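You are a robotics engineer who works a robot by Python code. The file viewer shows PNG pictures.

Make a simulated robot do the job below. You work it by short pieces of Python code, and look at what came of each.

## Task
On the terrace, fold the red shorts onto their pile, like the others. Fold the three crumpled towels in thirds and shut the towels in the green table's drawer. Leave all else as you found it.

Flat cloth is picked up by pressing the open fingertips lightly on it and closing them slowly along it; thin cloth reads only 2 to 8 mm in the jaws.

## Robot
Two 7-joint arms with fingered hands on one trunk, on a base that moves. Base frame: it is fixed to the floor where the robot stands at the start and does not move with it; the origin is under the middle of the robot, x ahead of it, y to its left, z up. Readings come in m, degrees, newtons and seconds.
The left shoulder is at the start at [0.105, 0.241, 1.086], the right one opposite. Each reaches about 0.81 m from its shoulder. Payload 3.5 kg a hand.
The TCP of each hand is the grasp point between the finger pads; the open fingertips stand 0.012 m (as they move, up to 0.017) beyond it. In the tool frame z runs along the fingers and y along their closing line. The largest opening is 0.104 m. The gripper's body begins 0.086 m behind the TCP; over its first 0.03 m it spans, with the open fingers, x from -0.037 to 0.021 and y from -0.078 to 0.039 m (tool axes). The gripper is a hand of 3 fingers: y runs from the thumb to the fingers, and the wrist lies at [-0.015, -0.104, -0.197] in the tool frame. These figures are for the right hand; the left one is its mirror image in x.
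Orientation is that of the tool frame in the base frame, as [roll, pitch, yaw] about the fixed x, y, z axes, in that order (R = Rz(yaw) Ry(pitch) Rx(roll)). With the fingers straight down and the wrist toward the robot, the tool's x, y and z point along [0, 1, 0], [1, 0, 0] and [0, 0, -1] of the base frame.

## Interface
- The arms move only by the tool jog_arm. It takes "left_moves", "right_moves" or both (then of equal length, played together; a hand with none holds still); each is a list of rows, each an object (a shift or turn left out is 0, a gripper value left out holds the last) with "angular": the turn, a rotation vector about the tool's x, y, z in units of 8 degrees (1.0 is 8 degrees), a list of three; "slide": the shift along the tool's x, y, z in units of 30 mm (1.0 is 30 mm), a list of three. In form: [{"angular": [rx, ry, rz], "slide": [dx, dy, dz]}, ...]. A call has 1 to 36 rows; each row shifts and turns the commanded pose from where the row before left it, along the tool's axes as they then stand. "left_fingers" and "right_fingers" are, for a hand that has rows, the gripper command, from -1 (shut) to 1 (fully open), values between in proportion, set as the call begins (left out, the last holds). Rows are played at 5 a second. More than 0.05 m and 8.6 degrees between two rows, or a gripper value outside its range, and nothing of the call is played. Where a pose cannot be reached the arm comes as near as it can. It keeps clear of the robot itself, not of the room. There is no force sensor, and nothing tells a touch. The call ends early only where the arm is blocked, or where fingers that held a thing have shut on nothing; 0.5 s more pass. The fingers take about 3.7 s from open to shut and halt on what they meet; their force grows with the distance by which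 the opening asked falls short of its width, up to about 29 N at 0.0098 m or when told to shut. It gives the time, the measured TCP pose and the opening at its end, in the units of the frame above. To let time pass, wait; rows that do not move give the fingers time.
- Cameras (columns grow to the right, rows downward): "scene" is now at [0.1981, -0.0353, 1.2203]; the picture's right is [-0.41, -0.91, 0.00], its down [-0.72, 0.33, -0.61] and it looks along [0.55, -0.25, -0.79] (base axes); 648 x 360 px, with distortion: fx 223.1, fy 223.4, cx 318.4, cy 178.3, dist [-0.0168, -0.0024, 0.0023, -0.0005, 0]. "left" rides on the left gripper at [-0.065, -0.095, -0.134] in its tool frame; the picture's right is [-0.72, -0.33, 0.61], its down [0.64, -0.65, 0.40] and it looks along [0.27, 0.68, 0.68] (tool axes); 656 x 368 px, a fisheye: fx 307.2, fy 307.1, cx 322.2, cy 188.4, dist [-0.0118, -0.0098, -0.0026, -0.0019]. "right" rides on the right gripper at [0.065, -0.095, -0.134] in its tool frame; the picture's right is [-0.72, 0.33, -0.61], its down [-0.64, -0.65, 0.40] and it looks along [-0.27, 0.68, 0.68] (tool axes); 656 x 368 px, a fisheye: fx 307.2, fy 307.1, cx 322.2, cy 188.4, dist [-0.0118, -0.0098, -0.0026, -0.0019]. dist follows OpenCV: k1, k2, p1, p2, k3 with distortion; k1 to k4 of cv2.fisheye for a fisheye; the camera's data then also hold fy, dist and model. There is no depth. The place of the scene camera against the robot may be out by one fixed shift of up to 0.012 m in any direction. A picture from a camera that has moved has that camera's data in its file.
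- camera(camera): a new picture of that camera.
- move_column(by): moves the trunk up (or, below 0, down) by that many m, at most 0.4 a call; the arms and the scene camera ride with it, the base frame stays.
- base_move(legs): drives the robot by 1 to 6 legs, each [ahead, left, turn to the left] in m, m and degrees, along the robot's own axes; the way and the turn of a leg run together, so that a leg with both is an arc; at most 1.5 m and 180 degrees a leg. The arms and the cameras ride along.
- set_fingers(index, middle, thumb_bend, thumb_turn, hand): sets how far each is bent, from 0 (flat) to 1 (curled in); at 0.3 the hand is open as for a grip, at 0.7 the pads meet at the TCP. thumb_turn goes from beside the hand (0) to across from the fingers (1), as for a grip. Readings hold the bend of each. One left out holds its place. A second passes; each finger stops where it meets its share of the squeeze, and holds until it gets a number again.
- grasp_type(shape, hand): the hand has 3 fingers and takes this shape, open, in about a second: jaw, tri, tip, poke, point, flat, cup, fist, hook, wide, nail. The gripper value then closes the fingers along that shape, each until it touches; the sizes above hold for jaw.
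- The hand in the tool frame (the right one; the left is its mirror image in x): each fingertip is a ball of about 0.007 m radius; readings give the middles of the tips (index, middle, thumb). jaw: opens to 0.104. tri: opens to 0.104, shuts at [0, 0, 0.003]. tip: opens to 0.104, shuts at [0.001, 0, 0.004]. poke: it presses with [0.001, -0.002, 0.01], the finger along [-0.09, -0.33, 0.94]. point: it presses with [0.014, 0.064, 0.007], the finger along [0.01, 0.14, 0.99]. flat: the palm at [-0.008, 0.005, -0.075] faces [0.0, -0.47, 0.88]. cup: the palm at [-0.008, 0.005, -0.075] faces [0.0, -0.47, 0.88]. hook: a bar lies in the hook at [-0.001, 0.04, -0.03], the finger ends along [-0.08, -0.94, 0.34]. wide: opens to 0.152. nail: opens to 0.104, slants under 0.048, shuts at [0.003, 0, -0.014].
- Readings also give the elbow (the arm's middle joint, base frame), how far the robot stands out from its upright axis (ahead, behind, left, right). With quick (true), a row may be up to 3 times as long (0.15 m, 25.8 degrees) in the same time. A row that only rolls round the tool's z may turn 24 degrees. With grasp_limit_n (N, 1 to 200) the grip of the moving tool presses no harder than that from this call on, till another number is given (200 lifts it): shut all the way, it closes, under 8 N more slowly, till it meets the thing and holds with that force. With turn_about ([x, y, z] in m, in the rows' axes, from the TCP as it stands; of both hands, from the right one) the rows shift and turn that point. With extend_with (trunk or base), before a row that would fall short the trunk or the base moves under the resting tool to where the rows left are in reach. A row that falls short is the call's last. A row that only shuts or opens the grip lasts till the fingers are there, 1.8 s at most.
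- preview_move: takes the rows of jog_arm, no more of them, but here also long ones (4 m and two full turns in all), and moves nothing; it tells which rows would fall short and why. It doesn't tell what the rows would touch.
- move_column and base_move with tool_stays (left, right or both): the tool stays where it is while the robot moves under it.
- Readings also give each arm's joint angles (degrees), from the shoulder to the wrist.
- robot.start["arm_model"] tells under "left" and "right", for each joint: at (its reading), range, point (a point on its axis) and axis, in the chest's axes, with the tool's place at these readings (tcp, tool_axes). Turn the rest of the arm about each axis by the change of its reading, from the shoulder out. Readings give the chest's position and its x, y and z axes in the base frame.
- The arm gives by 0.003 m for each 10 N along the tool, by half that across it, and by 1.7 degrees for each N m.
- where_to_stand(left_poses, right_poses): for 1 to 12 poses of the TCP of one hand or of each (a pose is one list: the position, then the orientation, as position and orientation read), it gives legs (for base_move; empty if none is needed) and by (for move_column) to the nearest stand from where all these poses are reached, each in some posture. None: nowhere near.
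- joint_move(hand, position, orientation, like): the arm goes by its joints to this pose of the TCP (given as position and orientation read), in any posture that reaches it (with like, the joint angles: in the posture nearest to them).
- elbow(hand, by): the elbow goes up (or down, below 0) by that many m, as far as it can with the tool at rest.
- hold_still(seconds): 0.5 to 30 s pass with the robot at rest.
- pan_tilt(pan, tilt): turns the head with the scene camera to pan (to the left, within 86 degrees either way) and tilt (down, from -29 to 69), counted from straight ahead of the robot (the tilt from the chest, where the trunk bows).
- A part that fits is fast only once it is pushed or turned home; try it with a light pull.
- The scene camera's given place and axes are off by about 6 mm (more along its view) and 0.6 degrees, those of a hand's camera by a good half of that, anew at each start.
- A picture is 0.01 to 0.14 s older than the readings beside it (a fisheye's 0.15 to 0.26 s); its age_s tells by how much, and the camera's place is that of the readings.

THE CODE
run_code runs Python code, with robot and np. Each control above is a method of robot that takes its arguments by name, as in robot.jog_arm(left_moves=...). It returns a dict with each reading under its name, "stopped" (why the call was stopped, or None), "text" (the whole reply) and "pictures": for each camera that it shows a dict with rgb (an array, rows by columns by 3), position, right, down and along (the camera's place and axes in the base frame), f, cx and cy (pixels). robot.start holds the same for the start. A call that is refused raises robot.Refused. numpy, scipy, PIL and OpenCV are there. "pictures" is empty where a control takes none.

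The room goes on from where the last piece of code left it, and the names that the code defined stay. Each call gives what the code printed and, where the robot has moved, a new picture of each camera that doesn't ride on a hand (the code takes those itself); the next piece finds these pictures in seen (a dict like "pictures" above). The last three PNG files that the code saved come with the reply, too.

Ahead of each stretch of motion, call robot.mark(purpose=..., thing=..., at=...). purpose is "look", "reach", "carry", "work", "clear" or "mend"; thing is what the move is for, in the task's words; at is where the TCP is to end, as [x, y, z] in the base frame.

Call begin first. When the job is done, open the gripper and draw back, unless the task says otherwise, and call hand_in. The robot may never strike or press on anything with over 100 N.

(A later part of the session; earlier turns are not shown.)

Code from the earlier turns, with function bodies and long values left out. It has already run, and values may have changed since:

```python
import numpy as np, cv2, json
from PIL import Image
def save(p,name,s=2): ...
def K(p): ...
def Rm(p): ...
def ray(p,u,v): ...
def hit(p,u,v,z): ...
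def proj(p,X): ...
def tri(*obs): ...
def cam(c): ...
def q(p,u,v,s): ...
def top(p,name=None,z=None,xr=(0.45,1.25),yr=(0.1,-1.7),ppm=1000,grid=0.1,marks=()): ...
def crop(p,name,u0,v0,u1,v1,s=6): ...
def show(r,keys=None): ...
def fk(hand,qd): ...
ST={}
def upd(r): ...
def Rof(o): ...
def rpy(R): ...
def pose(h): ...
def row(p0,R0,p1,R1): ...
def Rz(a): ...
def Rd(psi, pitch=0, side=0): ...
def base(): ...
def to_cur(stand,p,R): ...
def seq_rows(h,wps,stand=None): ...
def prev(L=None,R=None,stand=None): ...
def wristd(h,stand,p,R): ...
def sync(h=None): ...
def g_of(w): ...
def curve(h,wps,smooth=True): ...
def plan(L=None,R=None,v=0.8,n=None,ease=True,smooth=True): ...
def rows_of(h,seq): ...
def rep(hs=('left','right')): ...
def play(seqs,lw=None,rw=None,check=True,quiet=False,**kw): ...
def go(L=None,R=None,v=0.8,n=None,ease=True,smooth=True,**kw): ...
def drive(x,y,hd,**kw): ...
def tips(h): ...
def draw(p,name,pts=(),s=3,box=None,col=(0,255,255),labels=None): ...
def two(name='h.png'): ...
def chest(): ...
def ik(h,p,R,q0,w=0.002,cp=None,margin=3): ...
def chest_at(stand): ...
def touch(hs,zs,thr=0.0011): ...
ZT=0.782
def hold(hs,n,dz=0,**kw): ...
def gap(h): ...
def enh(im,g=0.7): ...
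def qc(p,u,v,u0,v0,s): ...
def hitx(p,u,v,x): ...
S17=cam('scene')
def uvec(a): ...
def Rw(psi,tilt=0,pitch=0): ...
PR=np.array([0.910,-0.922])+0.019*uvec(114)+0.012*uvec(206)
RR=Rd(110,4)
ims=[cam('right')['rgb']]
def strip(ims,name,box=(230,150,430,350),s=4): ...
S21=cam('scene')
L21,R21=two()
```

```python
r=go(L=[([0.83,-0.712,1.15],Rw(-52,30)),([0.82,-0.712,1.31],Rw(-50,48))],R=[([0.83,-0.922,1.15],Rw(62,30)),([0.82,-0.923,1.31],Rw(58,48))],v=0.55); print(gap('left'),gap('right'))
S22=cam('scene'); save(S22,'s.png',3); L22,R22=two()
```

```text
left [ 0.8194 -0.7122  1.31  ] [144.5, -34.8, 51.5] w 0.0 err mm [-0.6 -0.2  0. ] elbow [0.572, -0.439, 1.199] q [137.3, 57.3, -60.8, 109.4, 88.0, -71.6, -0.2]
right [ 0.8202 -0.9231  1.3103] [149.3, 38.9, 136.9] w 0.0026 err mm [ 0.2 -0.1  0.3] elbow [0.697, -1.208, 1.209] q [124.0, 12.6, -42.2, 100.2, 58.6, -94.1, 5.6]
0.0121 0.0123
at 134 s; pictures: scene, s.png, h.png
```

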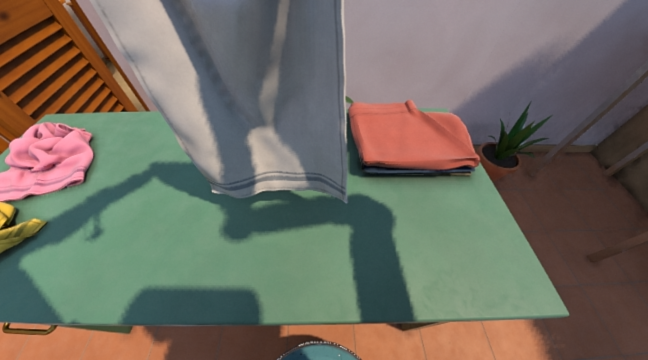

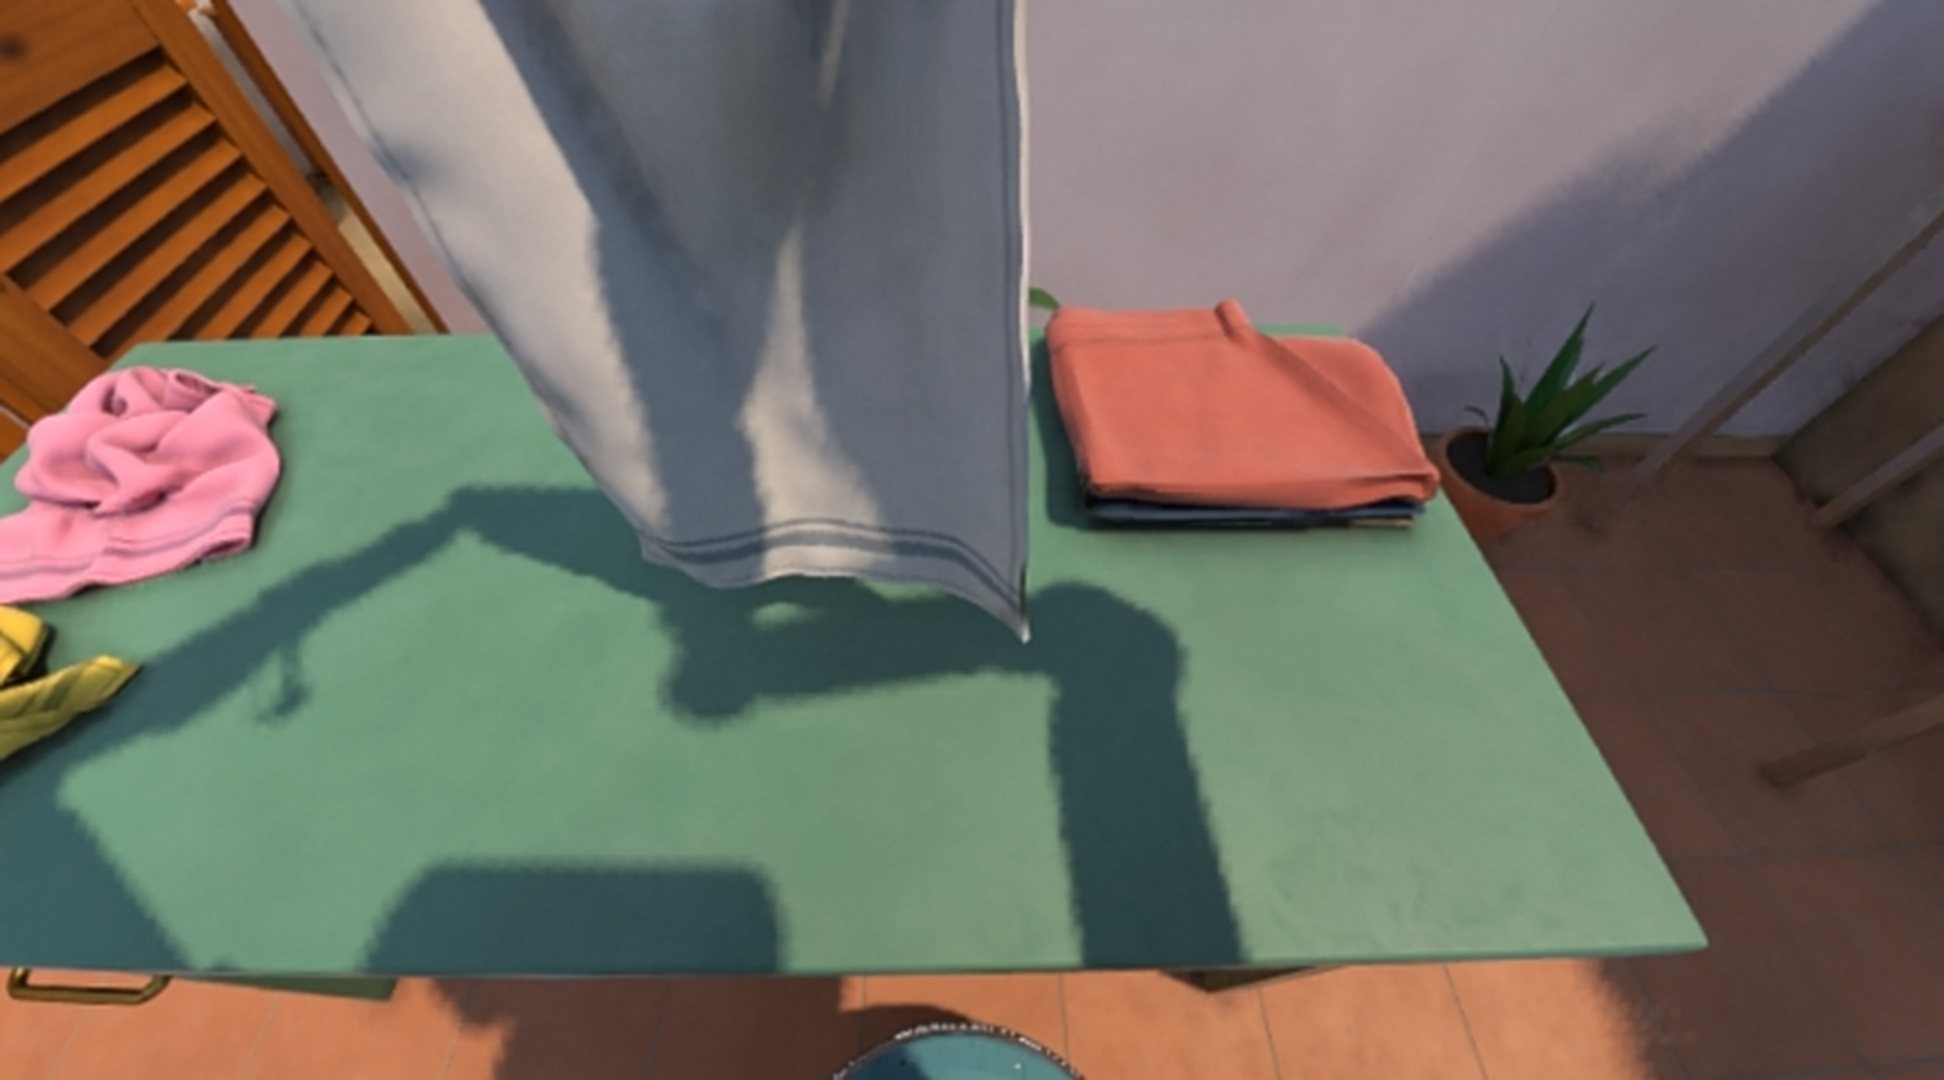

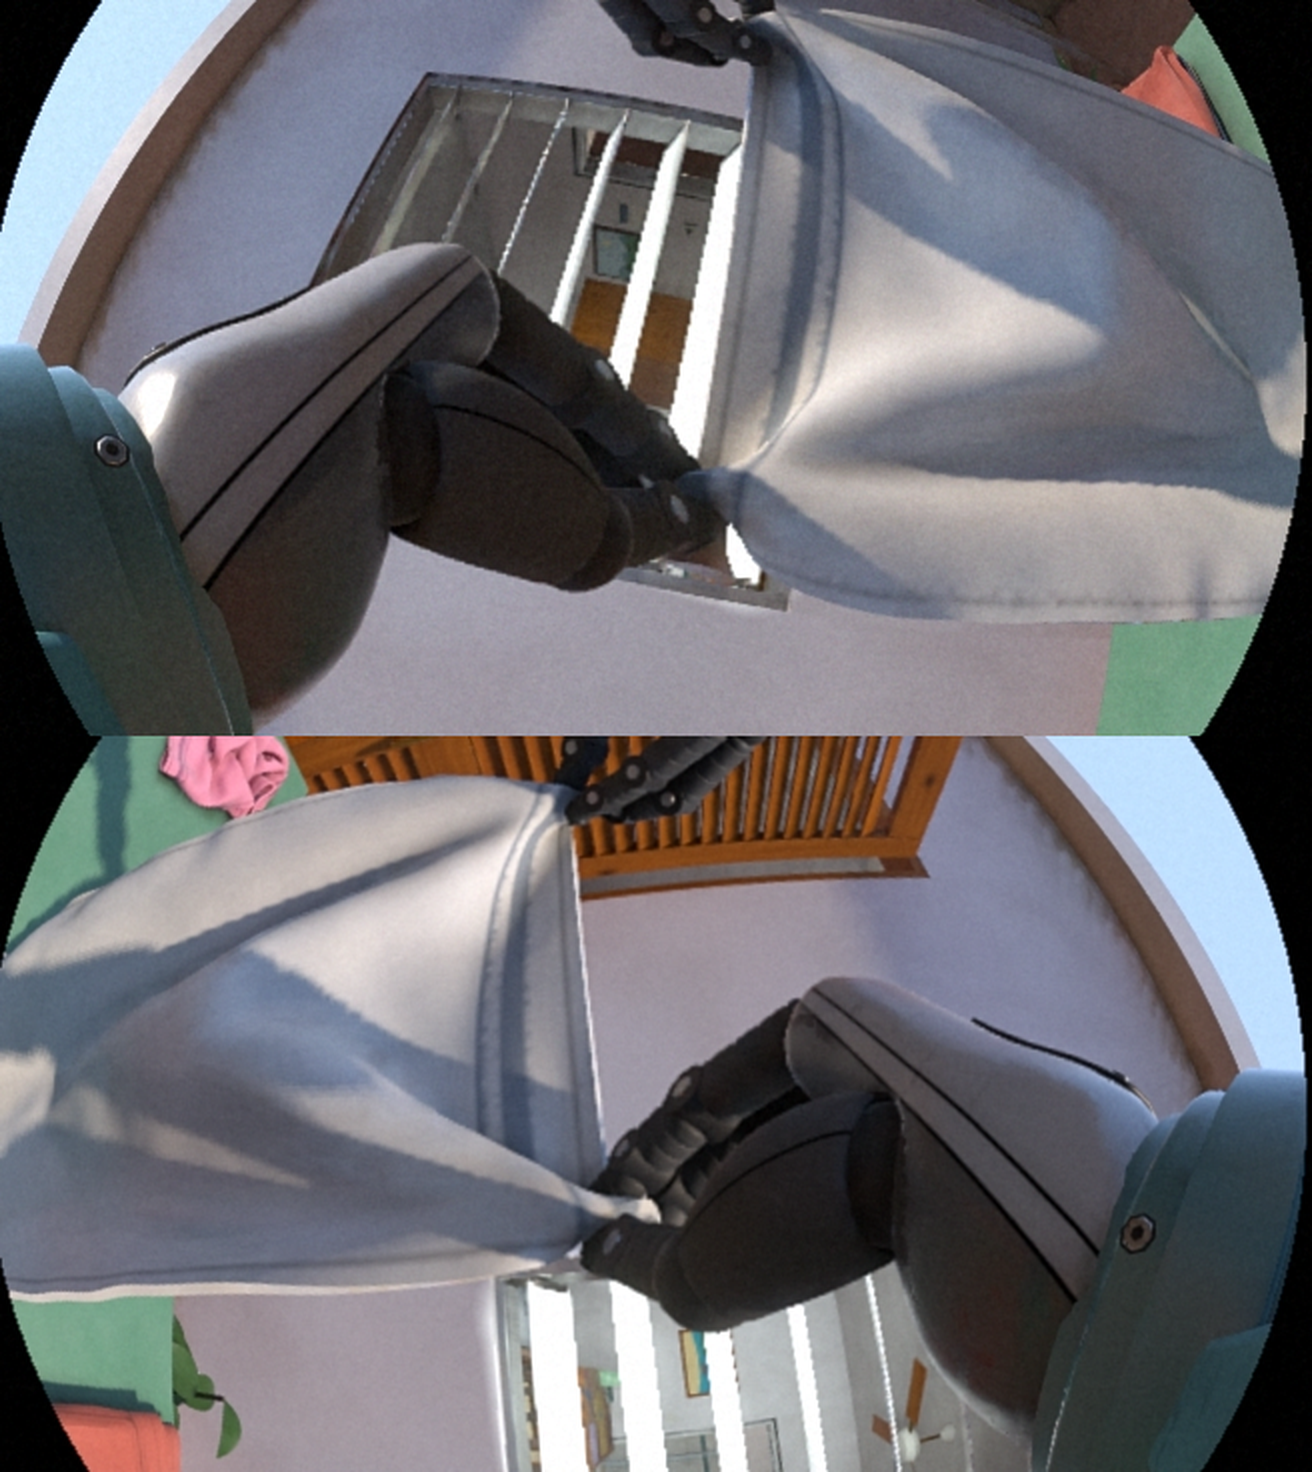

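```python
for uv in [(644,556),(720,586),(800,574),(920,583),(1027,642)]: print(uv,hitx(*q(S22,*uv,3),0.825),hitx(*q(S22,*uv,3),0.80))
def pair(pts,yl,yr,psl,psr):
    return dict(L=[([x,yl,z],Rw(psl,t)) for x,z,t in pts],R=[([x,yr,z],Rw(psr,t)) for x,z,t in pts])
W=pair([(0.95,1.31,56),(1.04,1.295,62),(1.03,1.262,60),(0.97,1.19,52),(0.87,1.08,36)],-0.714,-0.925,-50,56)
print(prev(W['L'],W['R']))
W2=pair([(0.87,1.08,36),(0.76,0.95,15),(0.85,0.87,5),(0.91,0.803,0)],-0.714,-0.925,-50,56)
print(prev(W2['L'],W2['R']))
```

```text
(644, 556) [ 0.825 -0.685  0.815] [ 0.8   -0.704  0.849]
(720, 586) [ 0.825 -0.731  0.774] [ 0.8   -0.747  0.811]
(800, 574) [ 0.825 -0.798  0.79 ] [ 0.8   -0.808  0.827]
(920, 583) [ 0.825 -0.891  0.778] [ 0.8   -0.894  0.815]
(1027, 642) [ 0.825 -0.985  0.682] [ 0.8   -0.979  0.727]
every row is in reach
every row is in reach
at 137 s; pictures: scene
```

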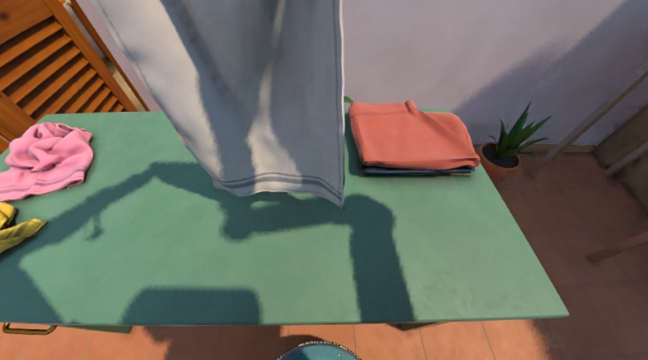

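```python
R_=Rof([169.7,0.4,81.8]); p_=np.array([0.7997,-0.9792,0.97])
f_=p_+R_@[0.002,0.031,0.004]; t_=p_+R_@[0,-0.032,0.003]
s1=hit(S17,226,176,ZT)-f_; s2=hit(S17,215,202,ZT)-t_; print(s1/-s1[2],s2/-s2[2])
SUN=(s1/-s1[2]+s2/-s2[2])/2
def by_shadow(p,uv,suv):
    o,d=ray(p,*uv); s=hit(p,*suv,ZT); A=np.stack([d,SUN],1); x,res,_,_=np.linalg.lstsq(A,s-o,rcond=None); return (o+d*x[0]).round(3),np.sqrt(res).round(3)
S22=cam('scene'); crop(S22,'c.png',170,140,390,240,8)
```

```text
[ 0.23706208  0.39861732 -1.        ] [ 0.16848968  0.41582845 -1.        ]
at 137 s; pictures: c.png
```

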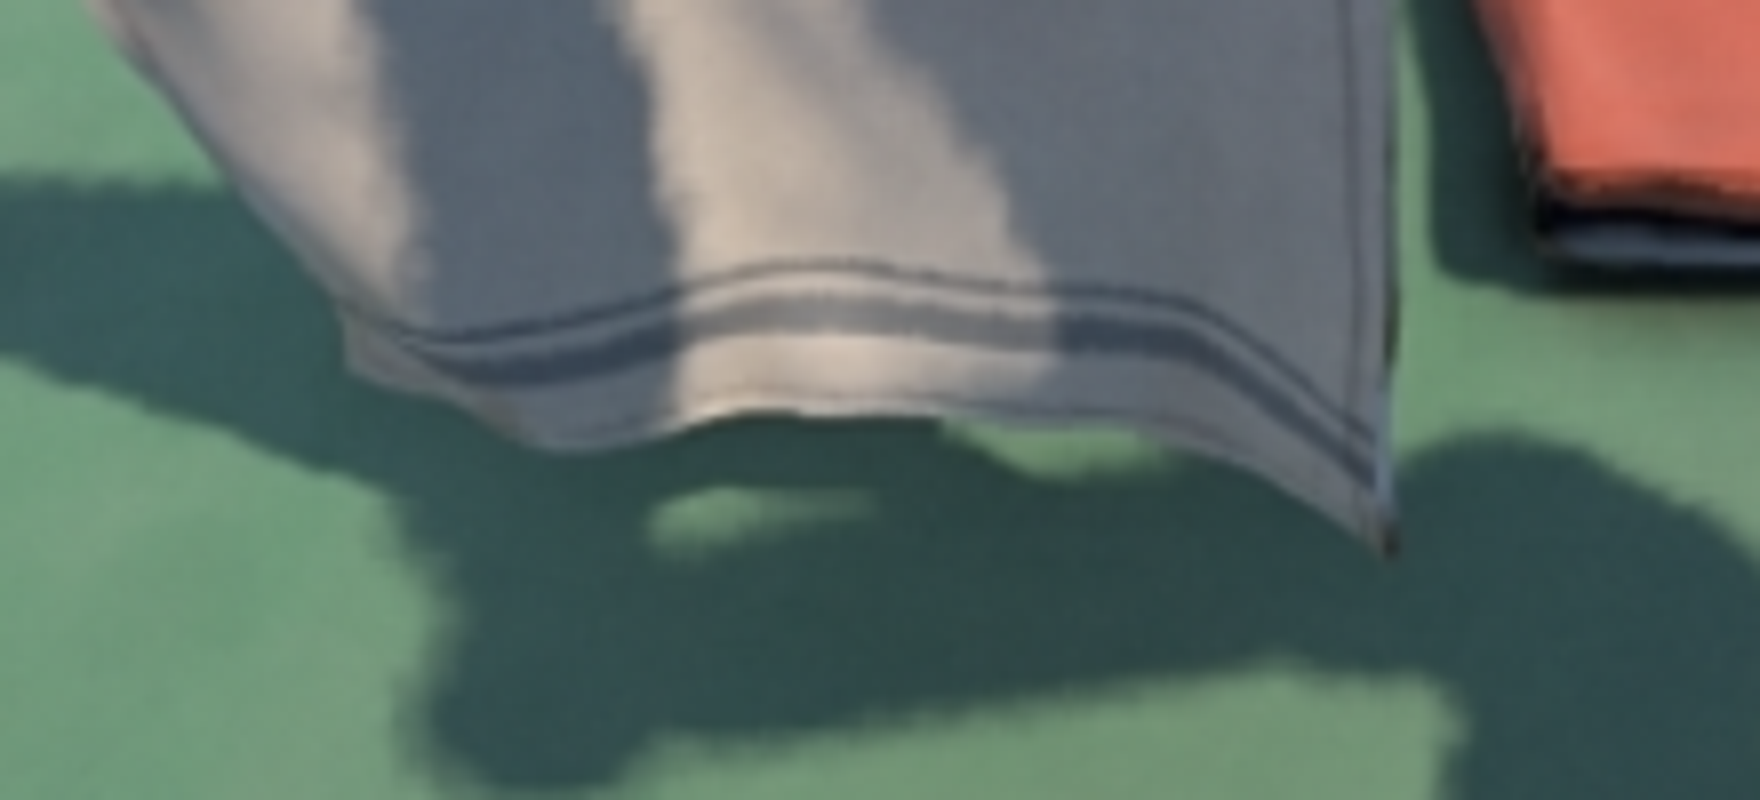

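```python
robot.mark(purpose='work',thing='white towel (lay flat, fold first third)',at=[0.81,-0.714,0.803])
W=pair([(0.95,1.305,56),(1.05,1.275,62),(1.038,1.24,60),(0.98,1.18,52)],-0.714,-0.925,-50,56)
r=go(**W,v=0.4)
if r and not r['stopped']:
    b=base(); drive(b[0]-0.11,b[1],0); rep(); print(gap('left'),gap('right'))
    W=pair([(0.76,1.06,30),(0.70,0.99,18)],-0.714,-0.925,-50,56)
    r=go(**W,v=0.4)
S23=cam('scene'); save(S23,'s.png',3); L23,R23=two(); top(S23,'t.png',z=0.785,xr=(0.55,1.2),yr=(-0.55,-1.1),ppm=1800,grid=0.05)
```

```text
left [ 0.9794 -0.7144  1.1797] [140.6, -37.2, 53.7] w 0.0 err mm [-0.6 -0.4 -0.3] elbow [0.617, -0.448, 1.126] q [112.3, 55.0, -67.9, 103.2, 67.1, -44.5, -6.2]
right [ 0.9803 -0.9254  1.1799] [144.2, 40.9, 132.1] w 0.0024 err mm [ 0.3 -0.4 -0.1] elbow [0.72, -1.224, 1.089] q [100.8, 16.4, -50.2, 94.7, 40.4, -67.7, -4.8]
base [ 0.2114 -0.9178  0.1   ] None
left [ 0.8697 -0.7128  1.1803] [140.6, -37.2, 53.9] w 0.0 err mm [0. 0. 0.] elbow [0.507, -0.448, 1.126] q [112.3, 54.9, -67.9, 103.0, 67.3, -44.5, -6.5]
right [ 0.8709 -0.9237  1.1805] [144.2, 40.9, 132.4] w 0.0024 err mm [0. 0. 0.] elbow [0.612, -1.2241, 1.089] q [100.9, 16.3, -50.1, 94.6, 40.4, -67.7, -4.8]
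0.0121 0.0123
left [ 0.7003 -0.714   0.9893] [168.1, -13.7, 41.6] w 0.0 err mm [ 0.3  0.  -0.7] elbow [0.433, -0.4, 1.094] q [103.7, 72.5, -72.8, 132.9, 79.0, -57.1, 11.5]
right [ 0.7002 -0.9249  0.9894] [169.8, 14.9, 144.6] w 0.0024 err mm [ 0.2  0.1 -0.6] elbow [0.593, -1.248, 1.0] q [83.2, 21.1, -51.5, 124.3, 51.7, -92.0, 22.0]
at 147 s; pictures: scene, s.png, h.png, t.png
```

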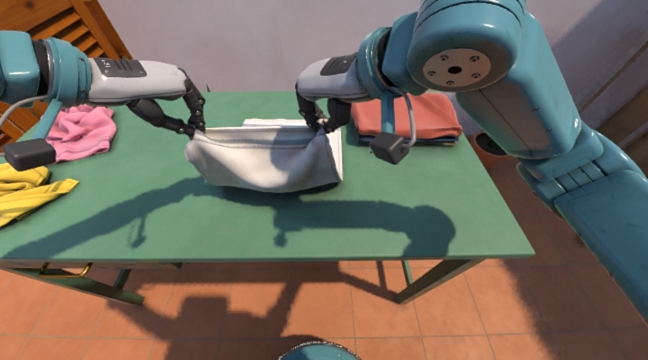

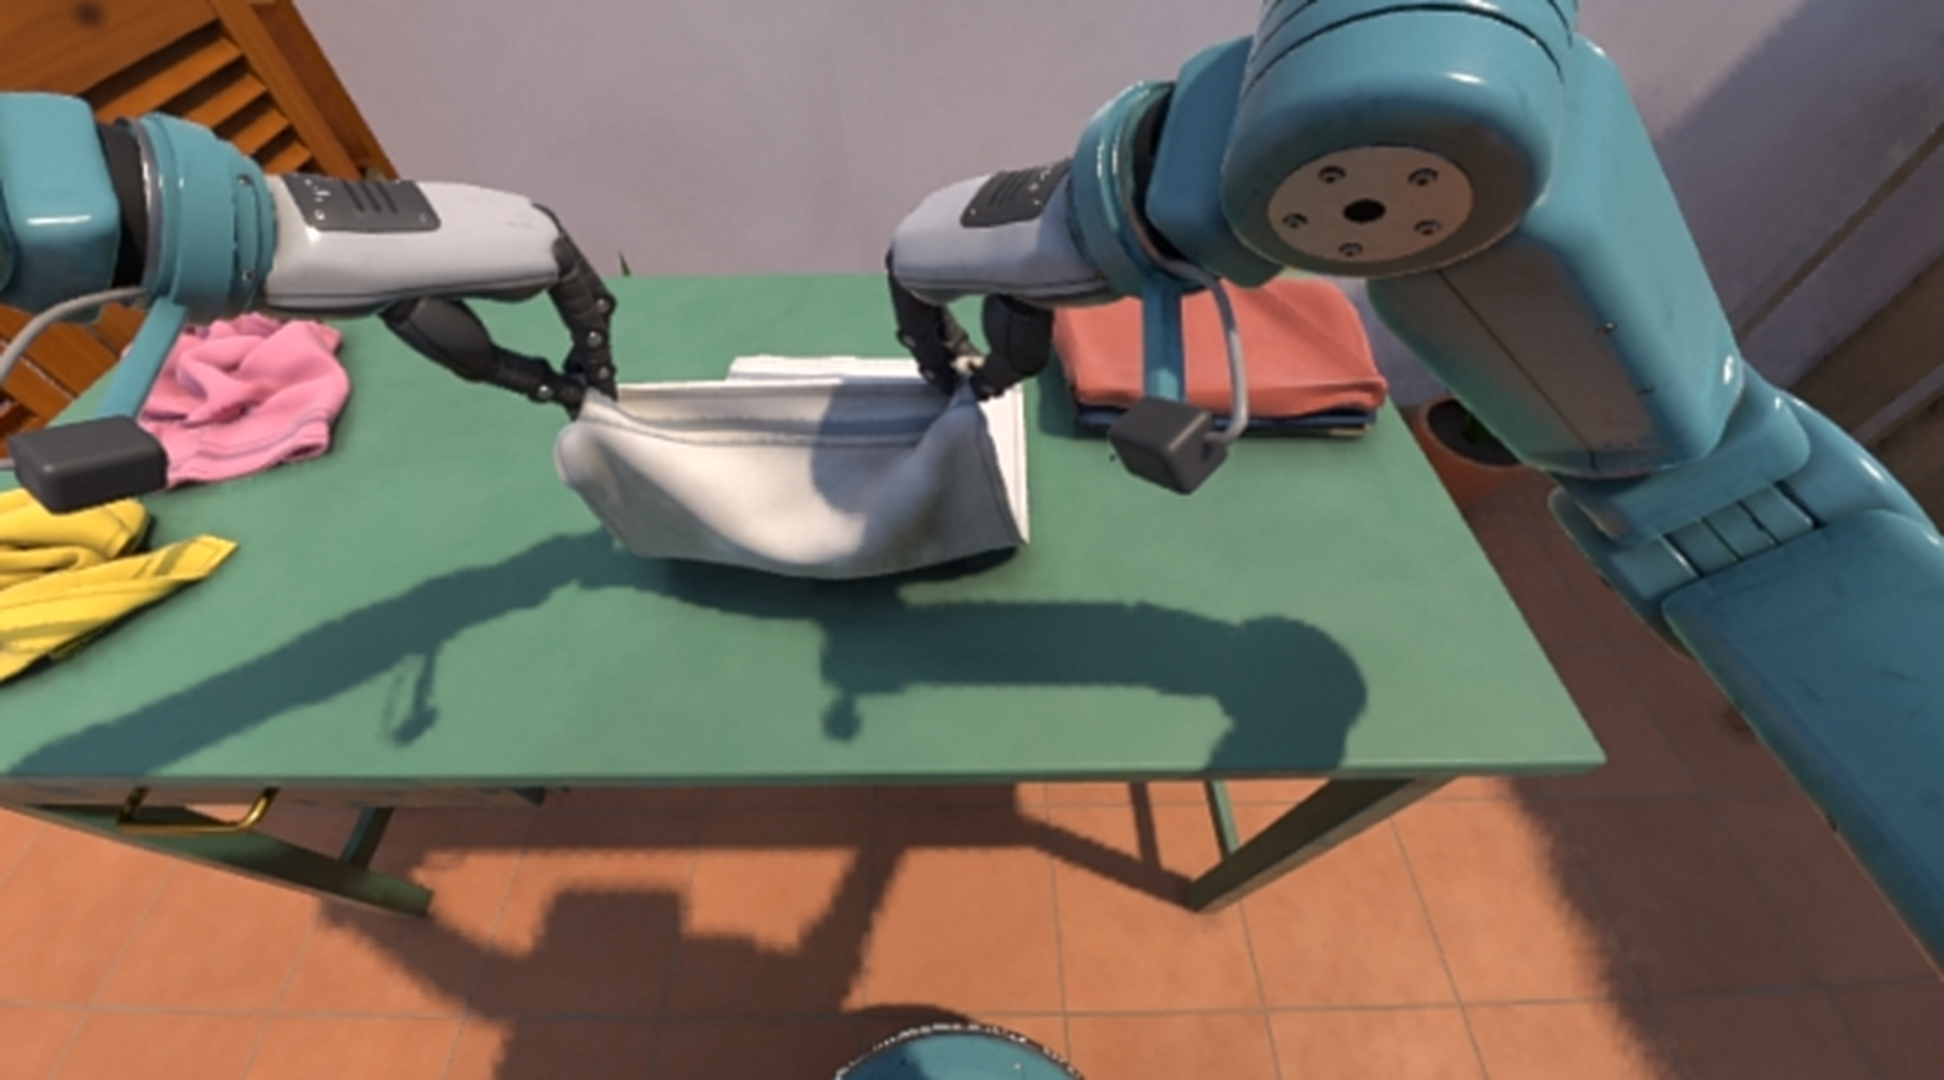

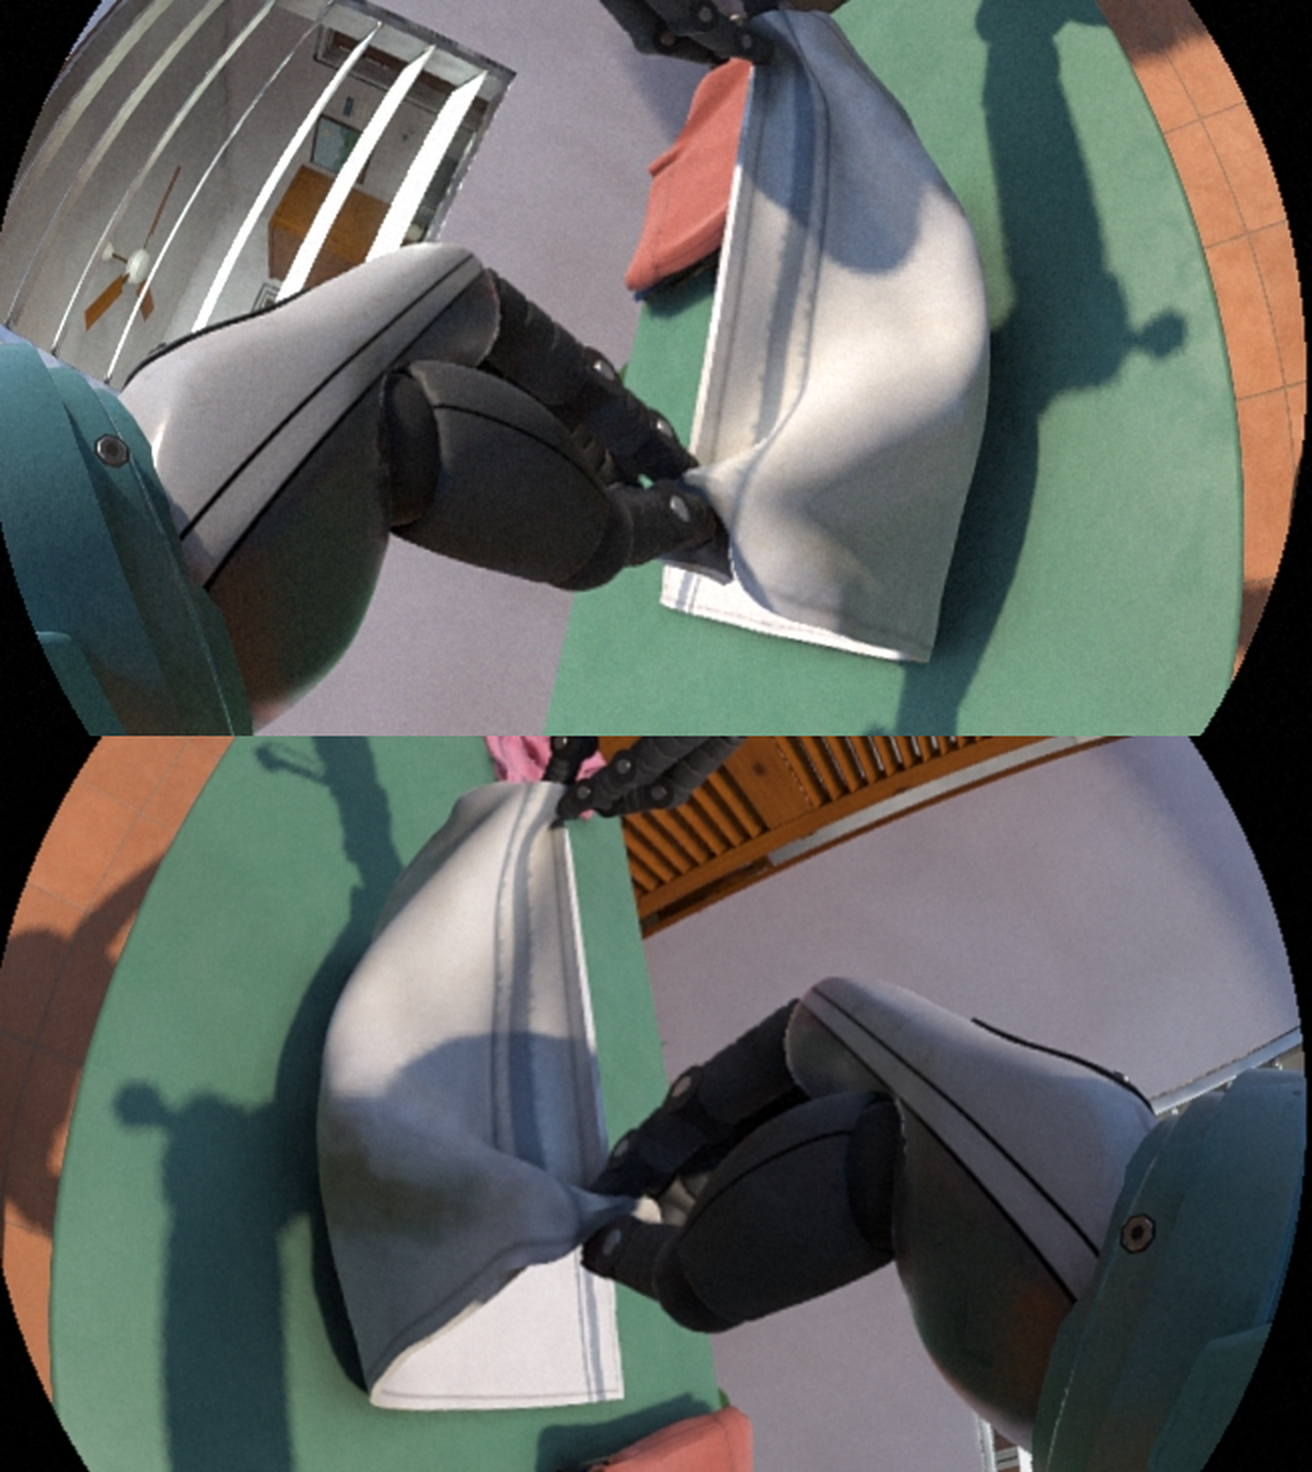

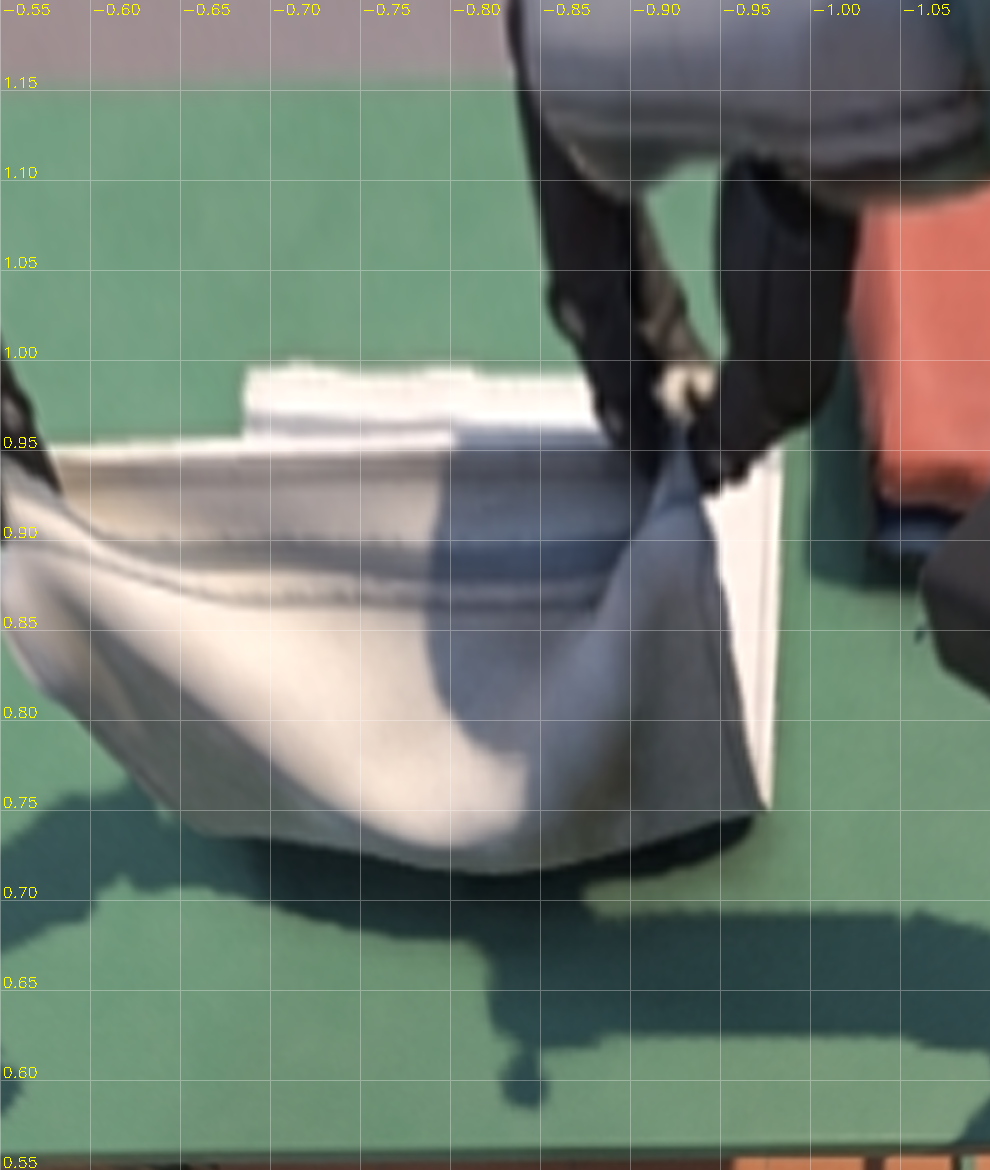

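```python
print(hit(*q(L23,662,604,2),0.786),hit(*q(R23,622,1397-736,2),0.786))
print('bend L',tri(q(L23,928,660,2),q(S23,640,556,3)),'bend R',tri(q(R23,372,1398-736,2),q(S23,1027,543,3)))
yl,yr=-0.727,-0.939
WL=[([0.655,-0.72,0.94],Rw(-58,12)),([0.66,yl,0.918],Rw(-62,8)),([0.74,yl,0.875],Rw(-70,0)),([0.812,yl,0.806],Rw(-76,-8))]
WR=[([0.655,-0.932,0.94],Rw(64,12)),([0.66,yr,0.918],Rw(68,8)),([0.74,yr,0.875],Rw(78,0)),([0.812,yr,0.806],Rw(86,-8))]
r=go(L=WL,R=WR,v=0.4)
S24=cam('scene'); L24,R24=two(); top(S24,'t.png',z=0.787,xr=(0.55,1.1),yr=(-0.6,-1.1),ppm=2000,grid=0.05)
```

```text
[ 0.98391641 -0.68343538  0.786     ] [ 0.96771793 -0.98051078  0.786     ]
bend L (array([ 0.7192, -0.675 ,  0.8047]), [0.0024, 0.0024]) bend R (array([ 0.701 , -0.9686,  0.8488]), [0.0002, 0.0002])
left [ 0.8124 -0.7272  0.8056] [-178.0, 7.7, 14.3] w 0.0 err mm [ 0.4 -0.2 -0.4] elbow [0.568, -0.524, 1.027] q [89.2, 36.2, -79.8, 63.5, 111.5, -69.8, -53.8]
right [ 0.8115 -0.9392  0.8059] [-179.5, -7.9, 176.0] w 0.0024 err mm [-0.5 -0.2 -0.1] elbow [0.599, -1.173, 0.981] q [80.0, 6.9, -52.8, 49.6, 83.4, -81.4, -51.7]
at 150 s; pictures: scene, h.png, t.png
```

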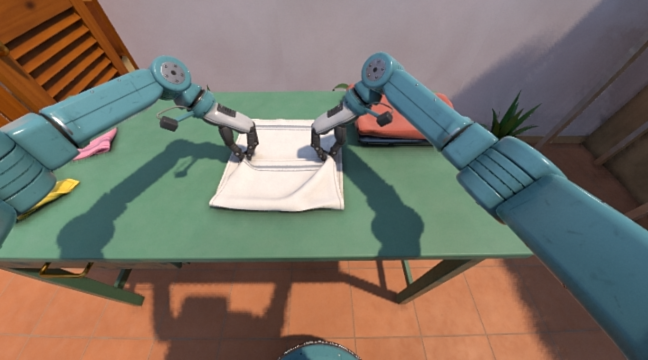

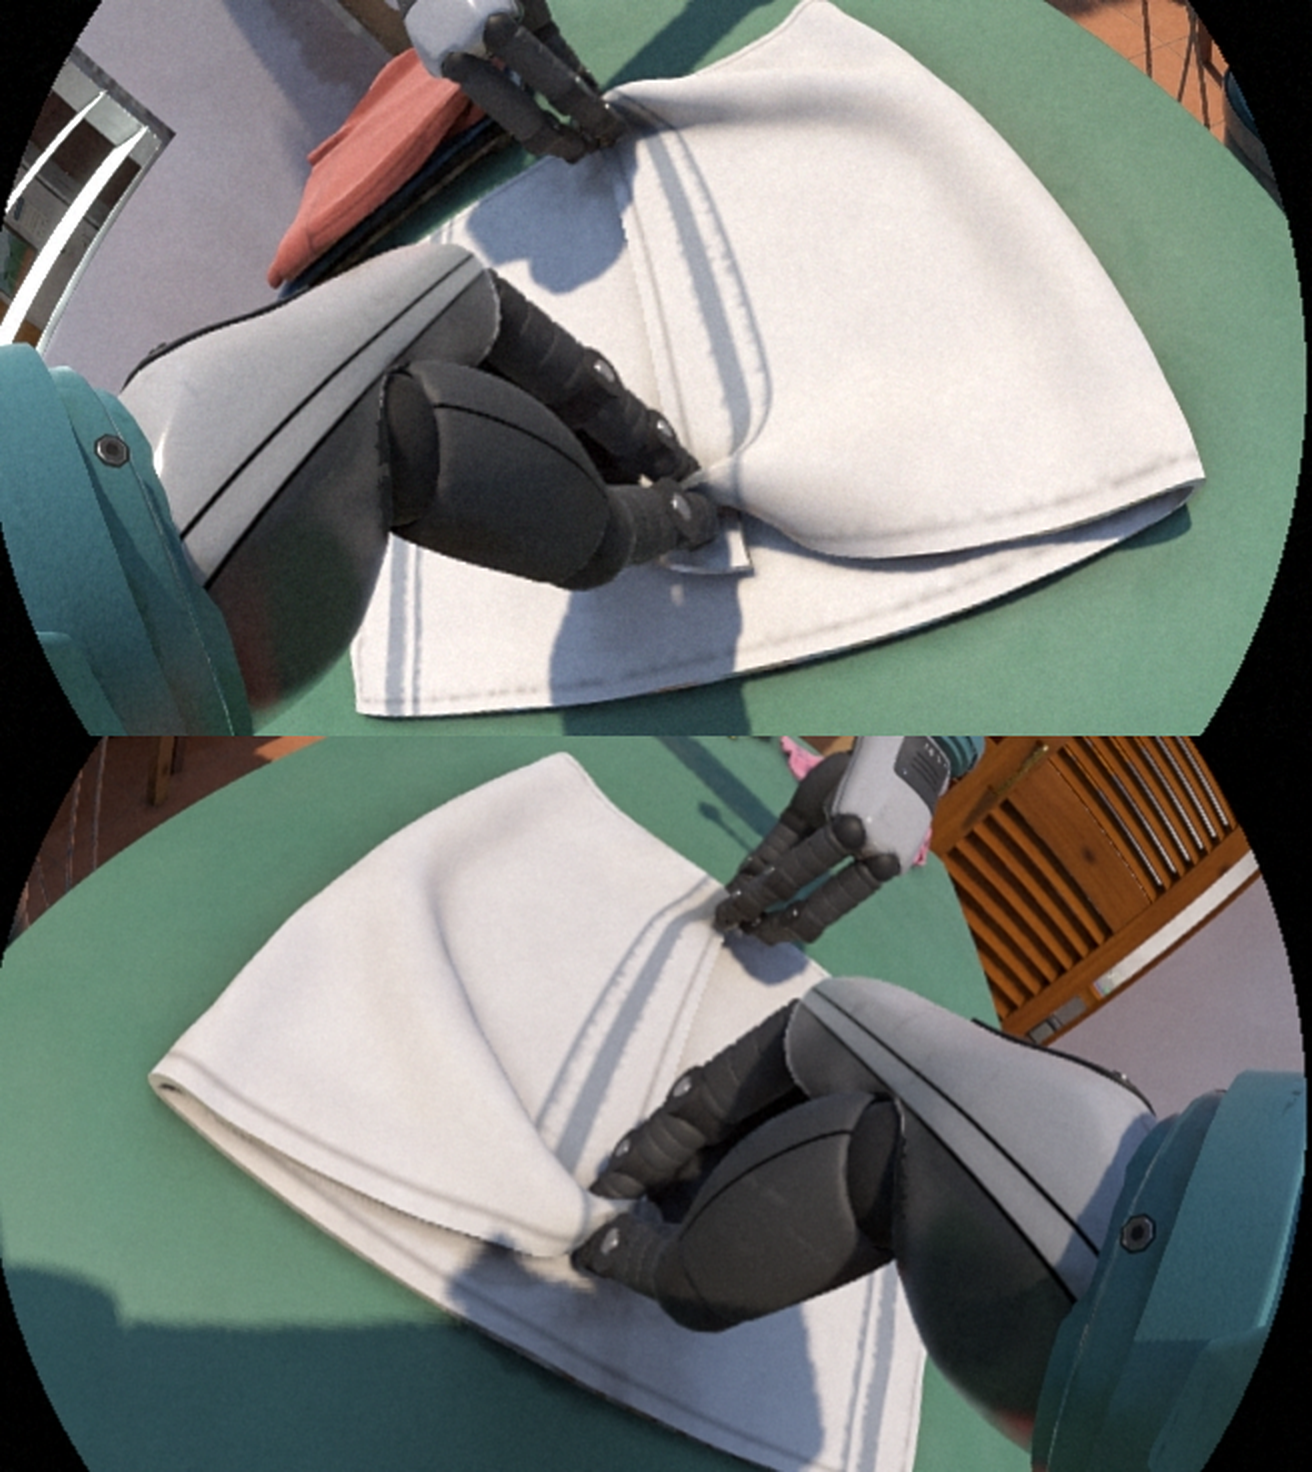

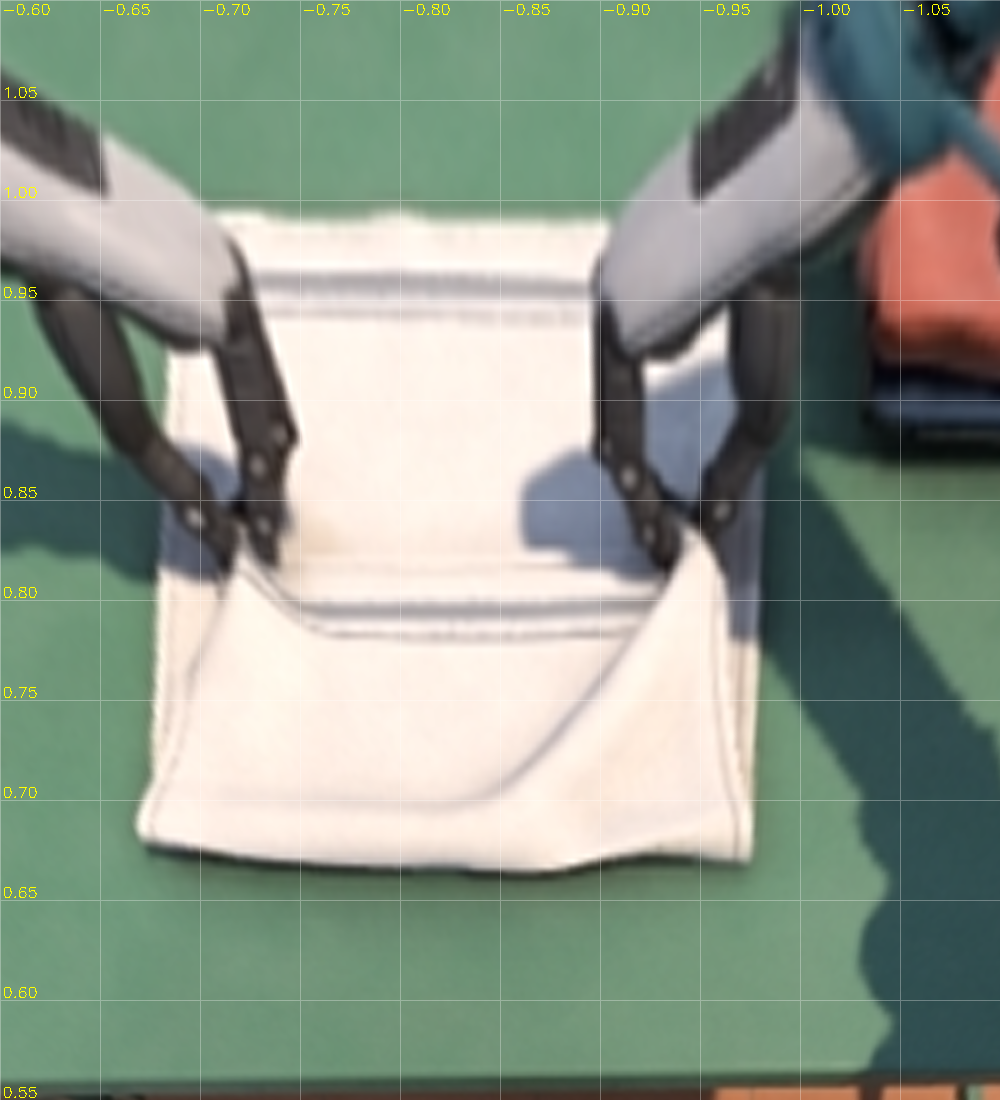

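```python
robot.mark(purpose='clear',thing='white towel (first third)',at=[0.83,-0.70,0.86])
go(L=[([0.812,yl,0.7995],Rw(-80,-2,2))],R=[([0.812,yr,0.7995],Rw(86,-2,2))],n=2,quiet=True)
go(L=[([0.811,yl+0.02,0.7995],Rw(-80,-2,2))],R=[([0.811,yr-0.02,0.7995],Rw(86,-2,2))],n=7,ease=False,lw=0.042,rw=0.042)
L25,R25=two('h0.png')
go(L=[([0.815,yl+0.028,0.83],Rw(-78,0)),([0.87,yl+0.03,0.875],Rw(-72,0))],R=[([0.815,yr-0.028,0.83],Rw(84,0)),([0.87,yr-0.02,0.875],Rw(76,0))],v=0.6)
S26=cam('scene'); L26,R26=two(); top(S26,'t.png',z=0.787,xr=(0.55,1.1),yr=(-0.6,-1.1),ppm=2000,grid=0.05)
```

```text
left [ 0.8115 -0.7072  0.7995] [178.5, 1.8, 10.0] w 0.0385 err mm [ 0.5 -0.2  0. ] elbow [0.551, -0.502, 1.018] q [85.9, 41.1, -76.7, 67.8, 111.6, -66.9, -62.1]
right [ 0.8114 -0.959   0.7993] [178.0, -2.0, 176.2] w 0.0429 err mm [ 0.4  0.  -0.2] elbow [0.585, -1.21, 0.959] q [74.9, 13.9, -51.4, 62.1, 81.8, -77.3, -51.5]
left [ 0.8699 -0.6972  0.8755] [179.9, 0.1, 17.8] w 0.0414 err mm [-0.1 -0.2  0.5] elbow [0.58, -0.533, 1.059] q [96.6, 34.1, -76.8, 53.3, 110.5, -72.6, -57.8]
right [ 0.8696 -0.9584  0.8756] [179.9, -0.3, 166.1] w 0.0429 err mm [-0.4  0.6  0.6] elbow [0.611, -1.18, 1.022] q [88.1, 8.1, -51.7, 48.0, 80.0, -78.0, -45.7]
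at 155 s; pictures: scene, h0.png, h.png, t.png
```

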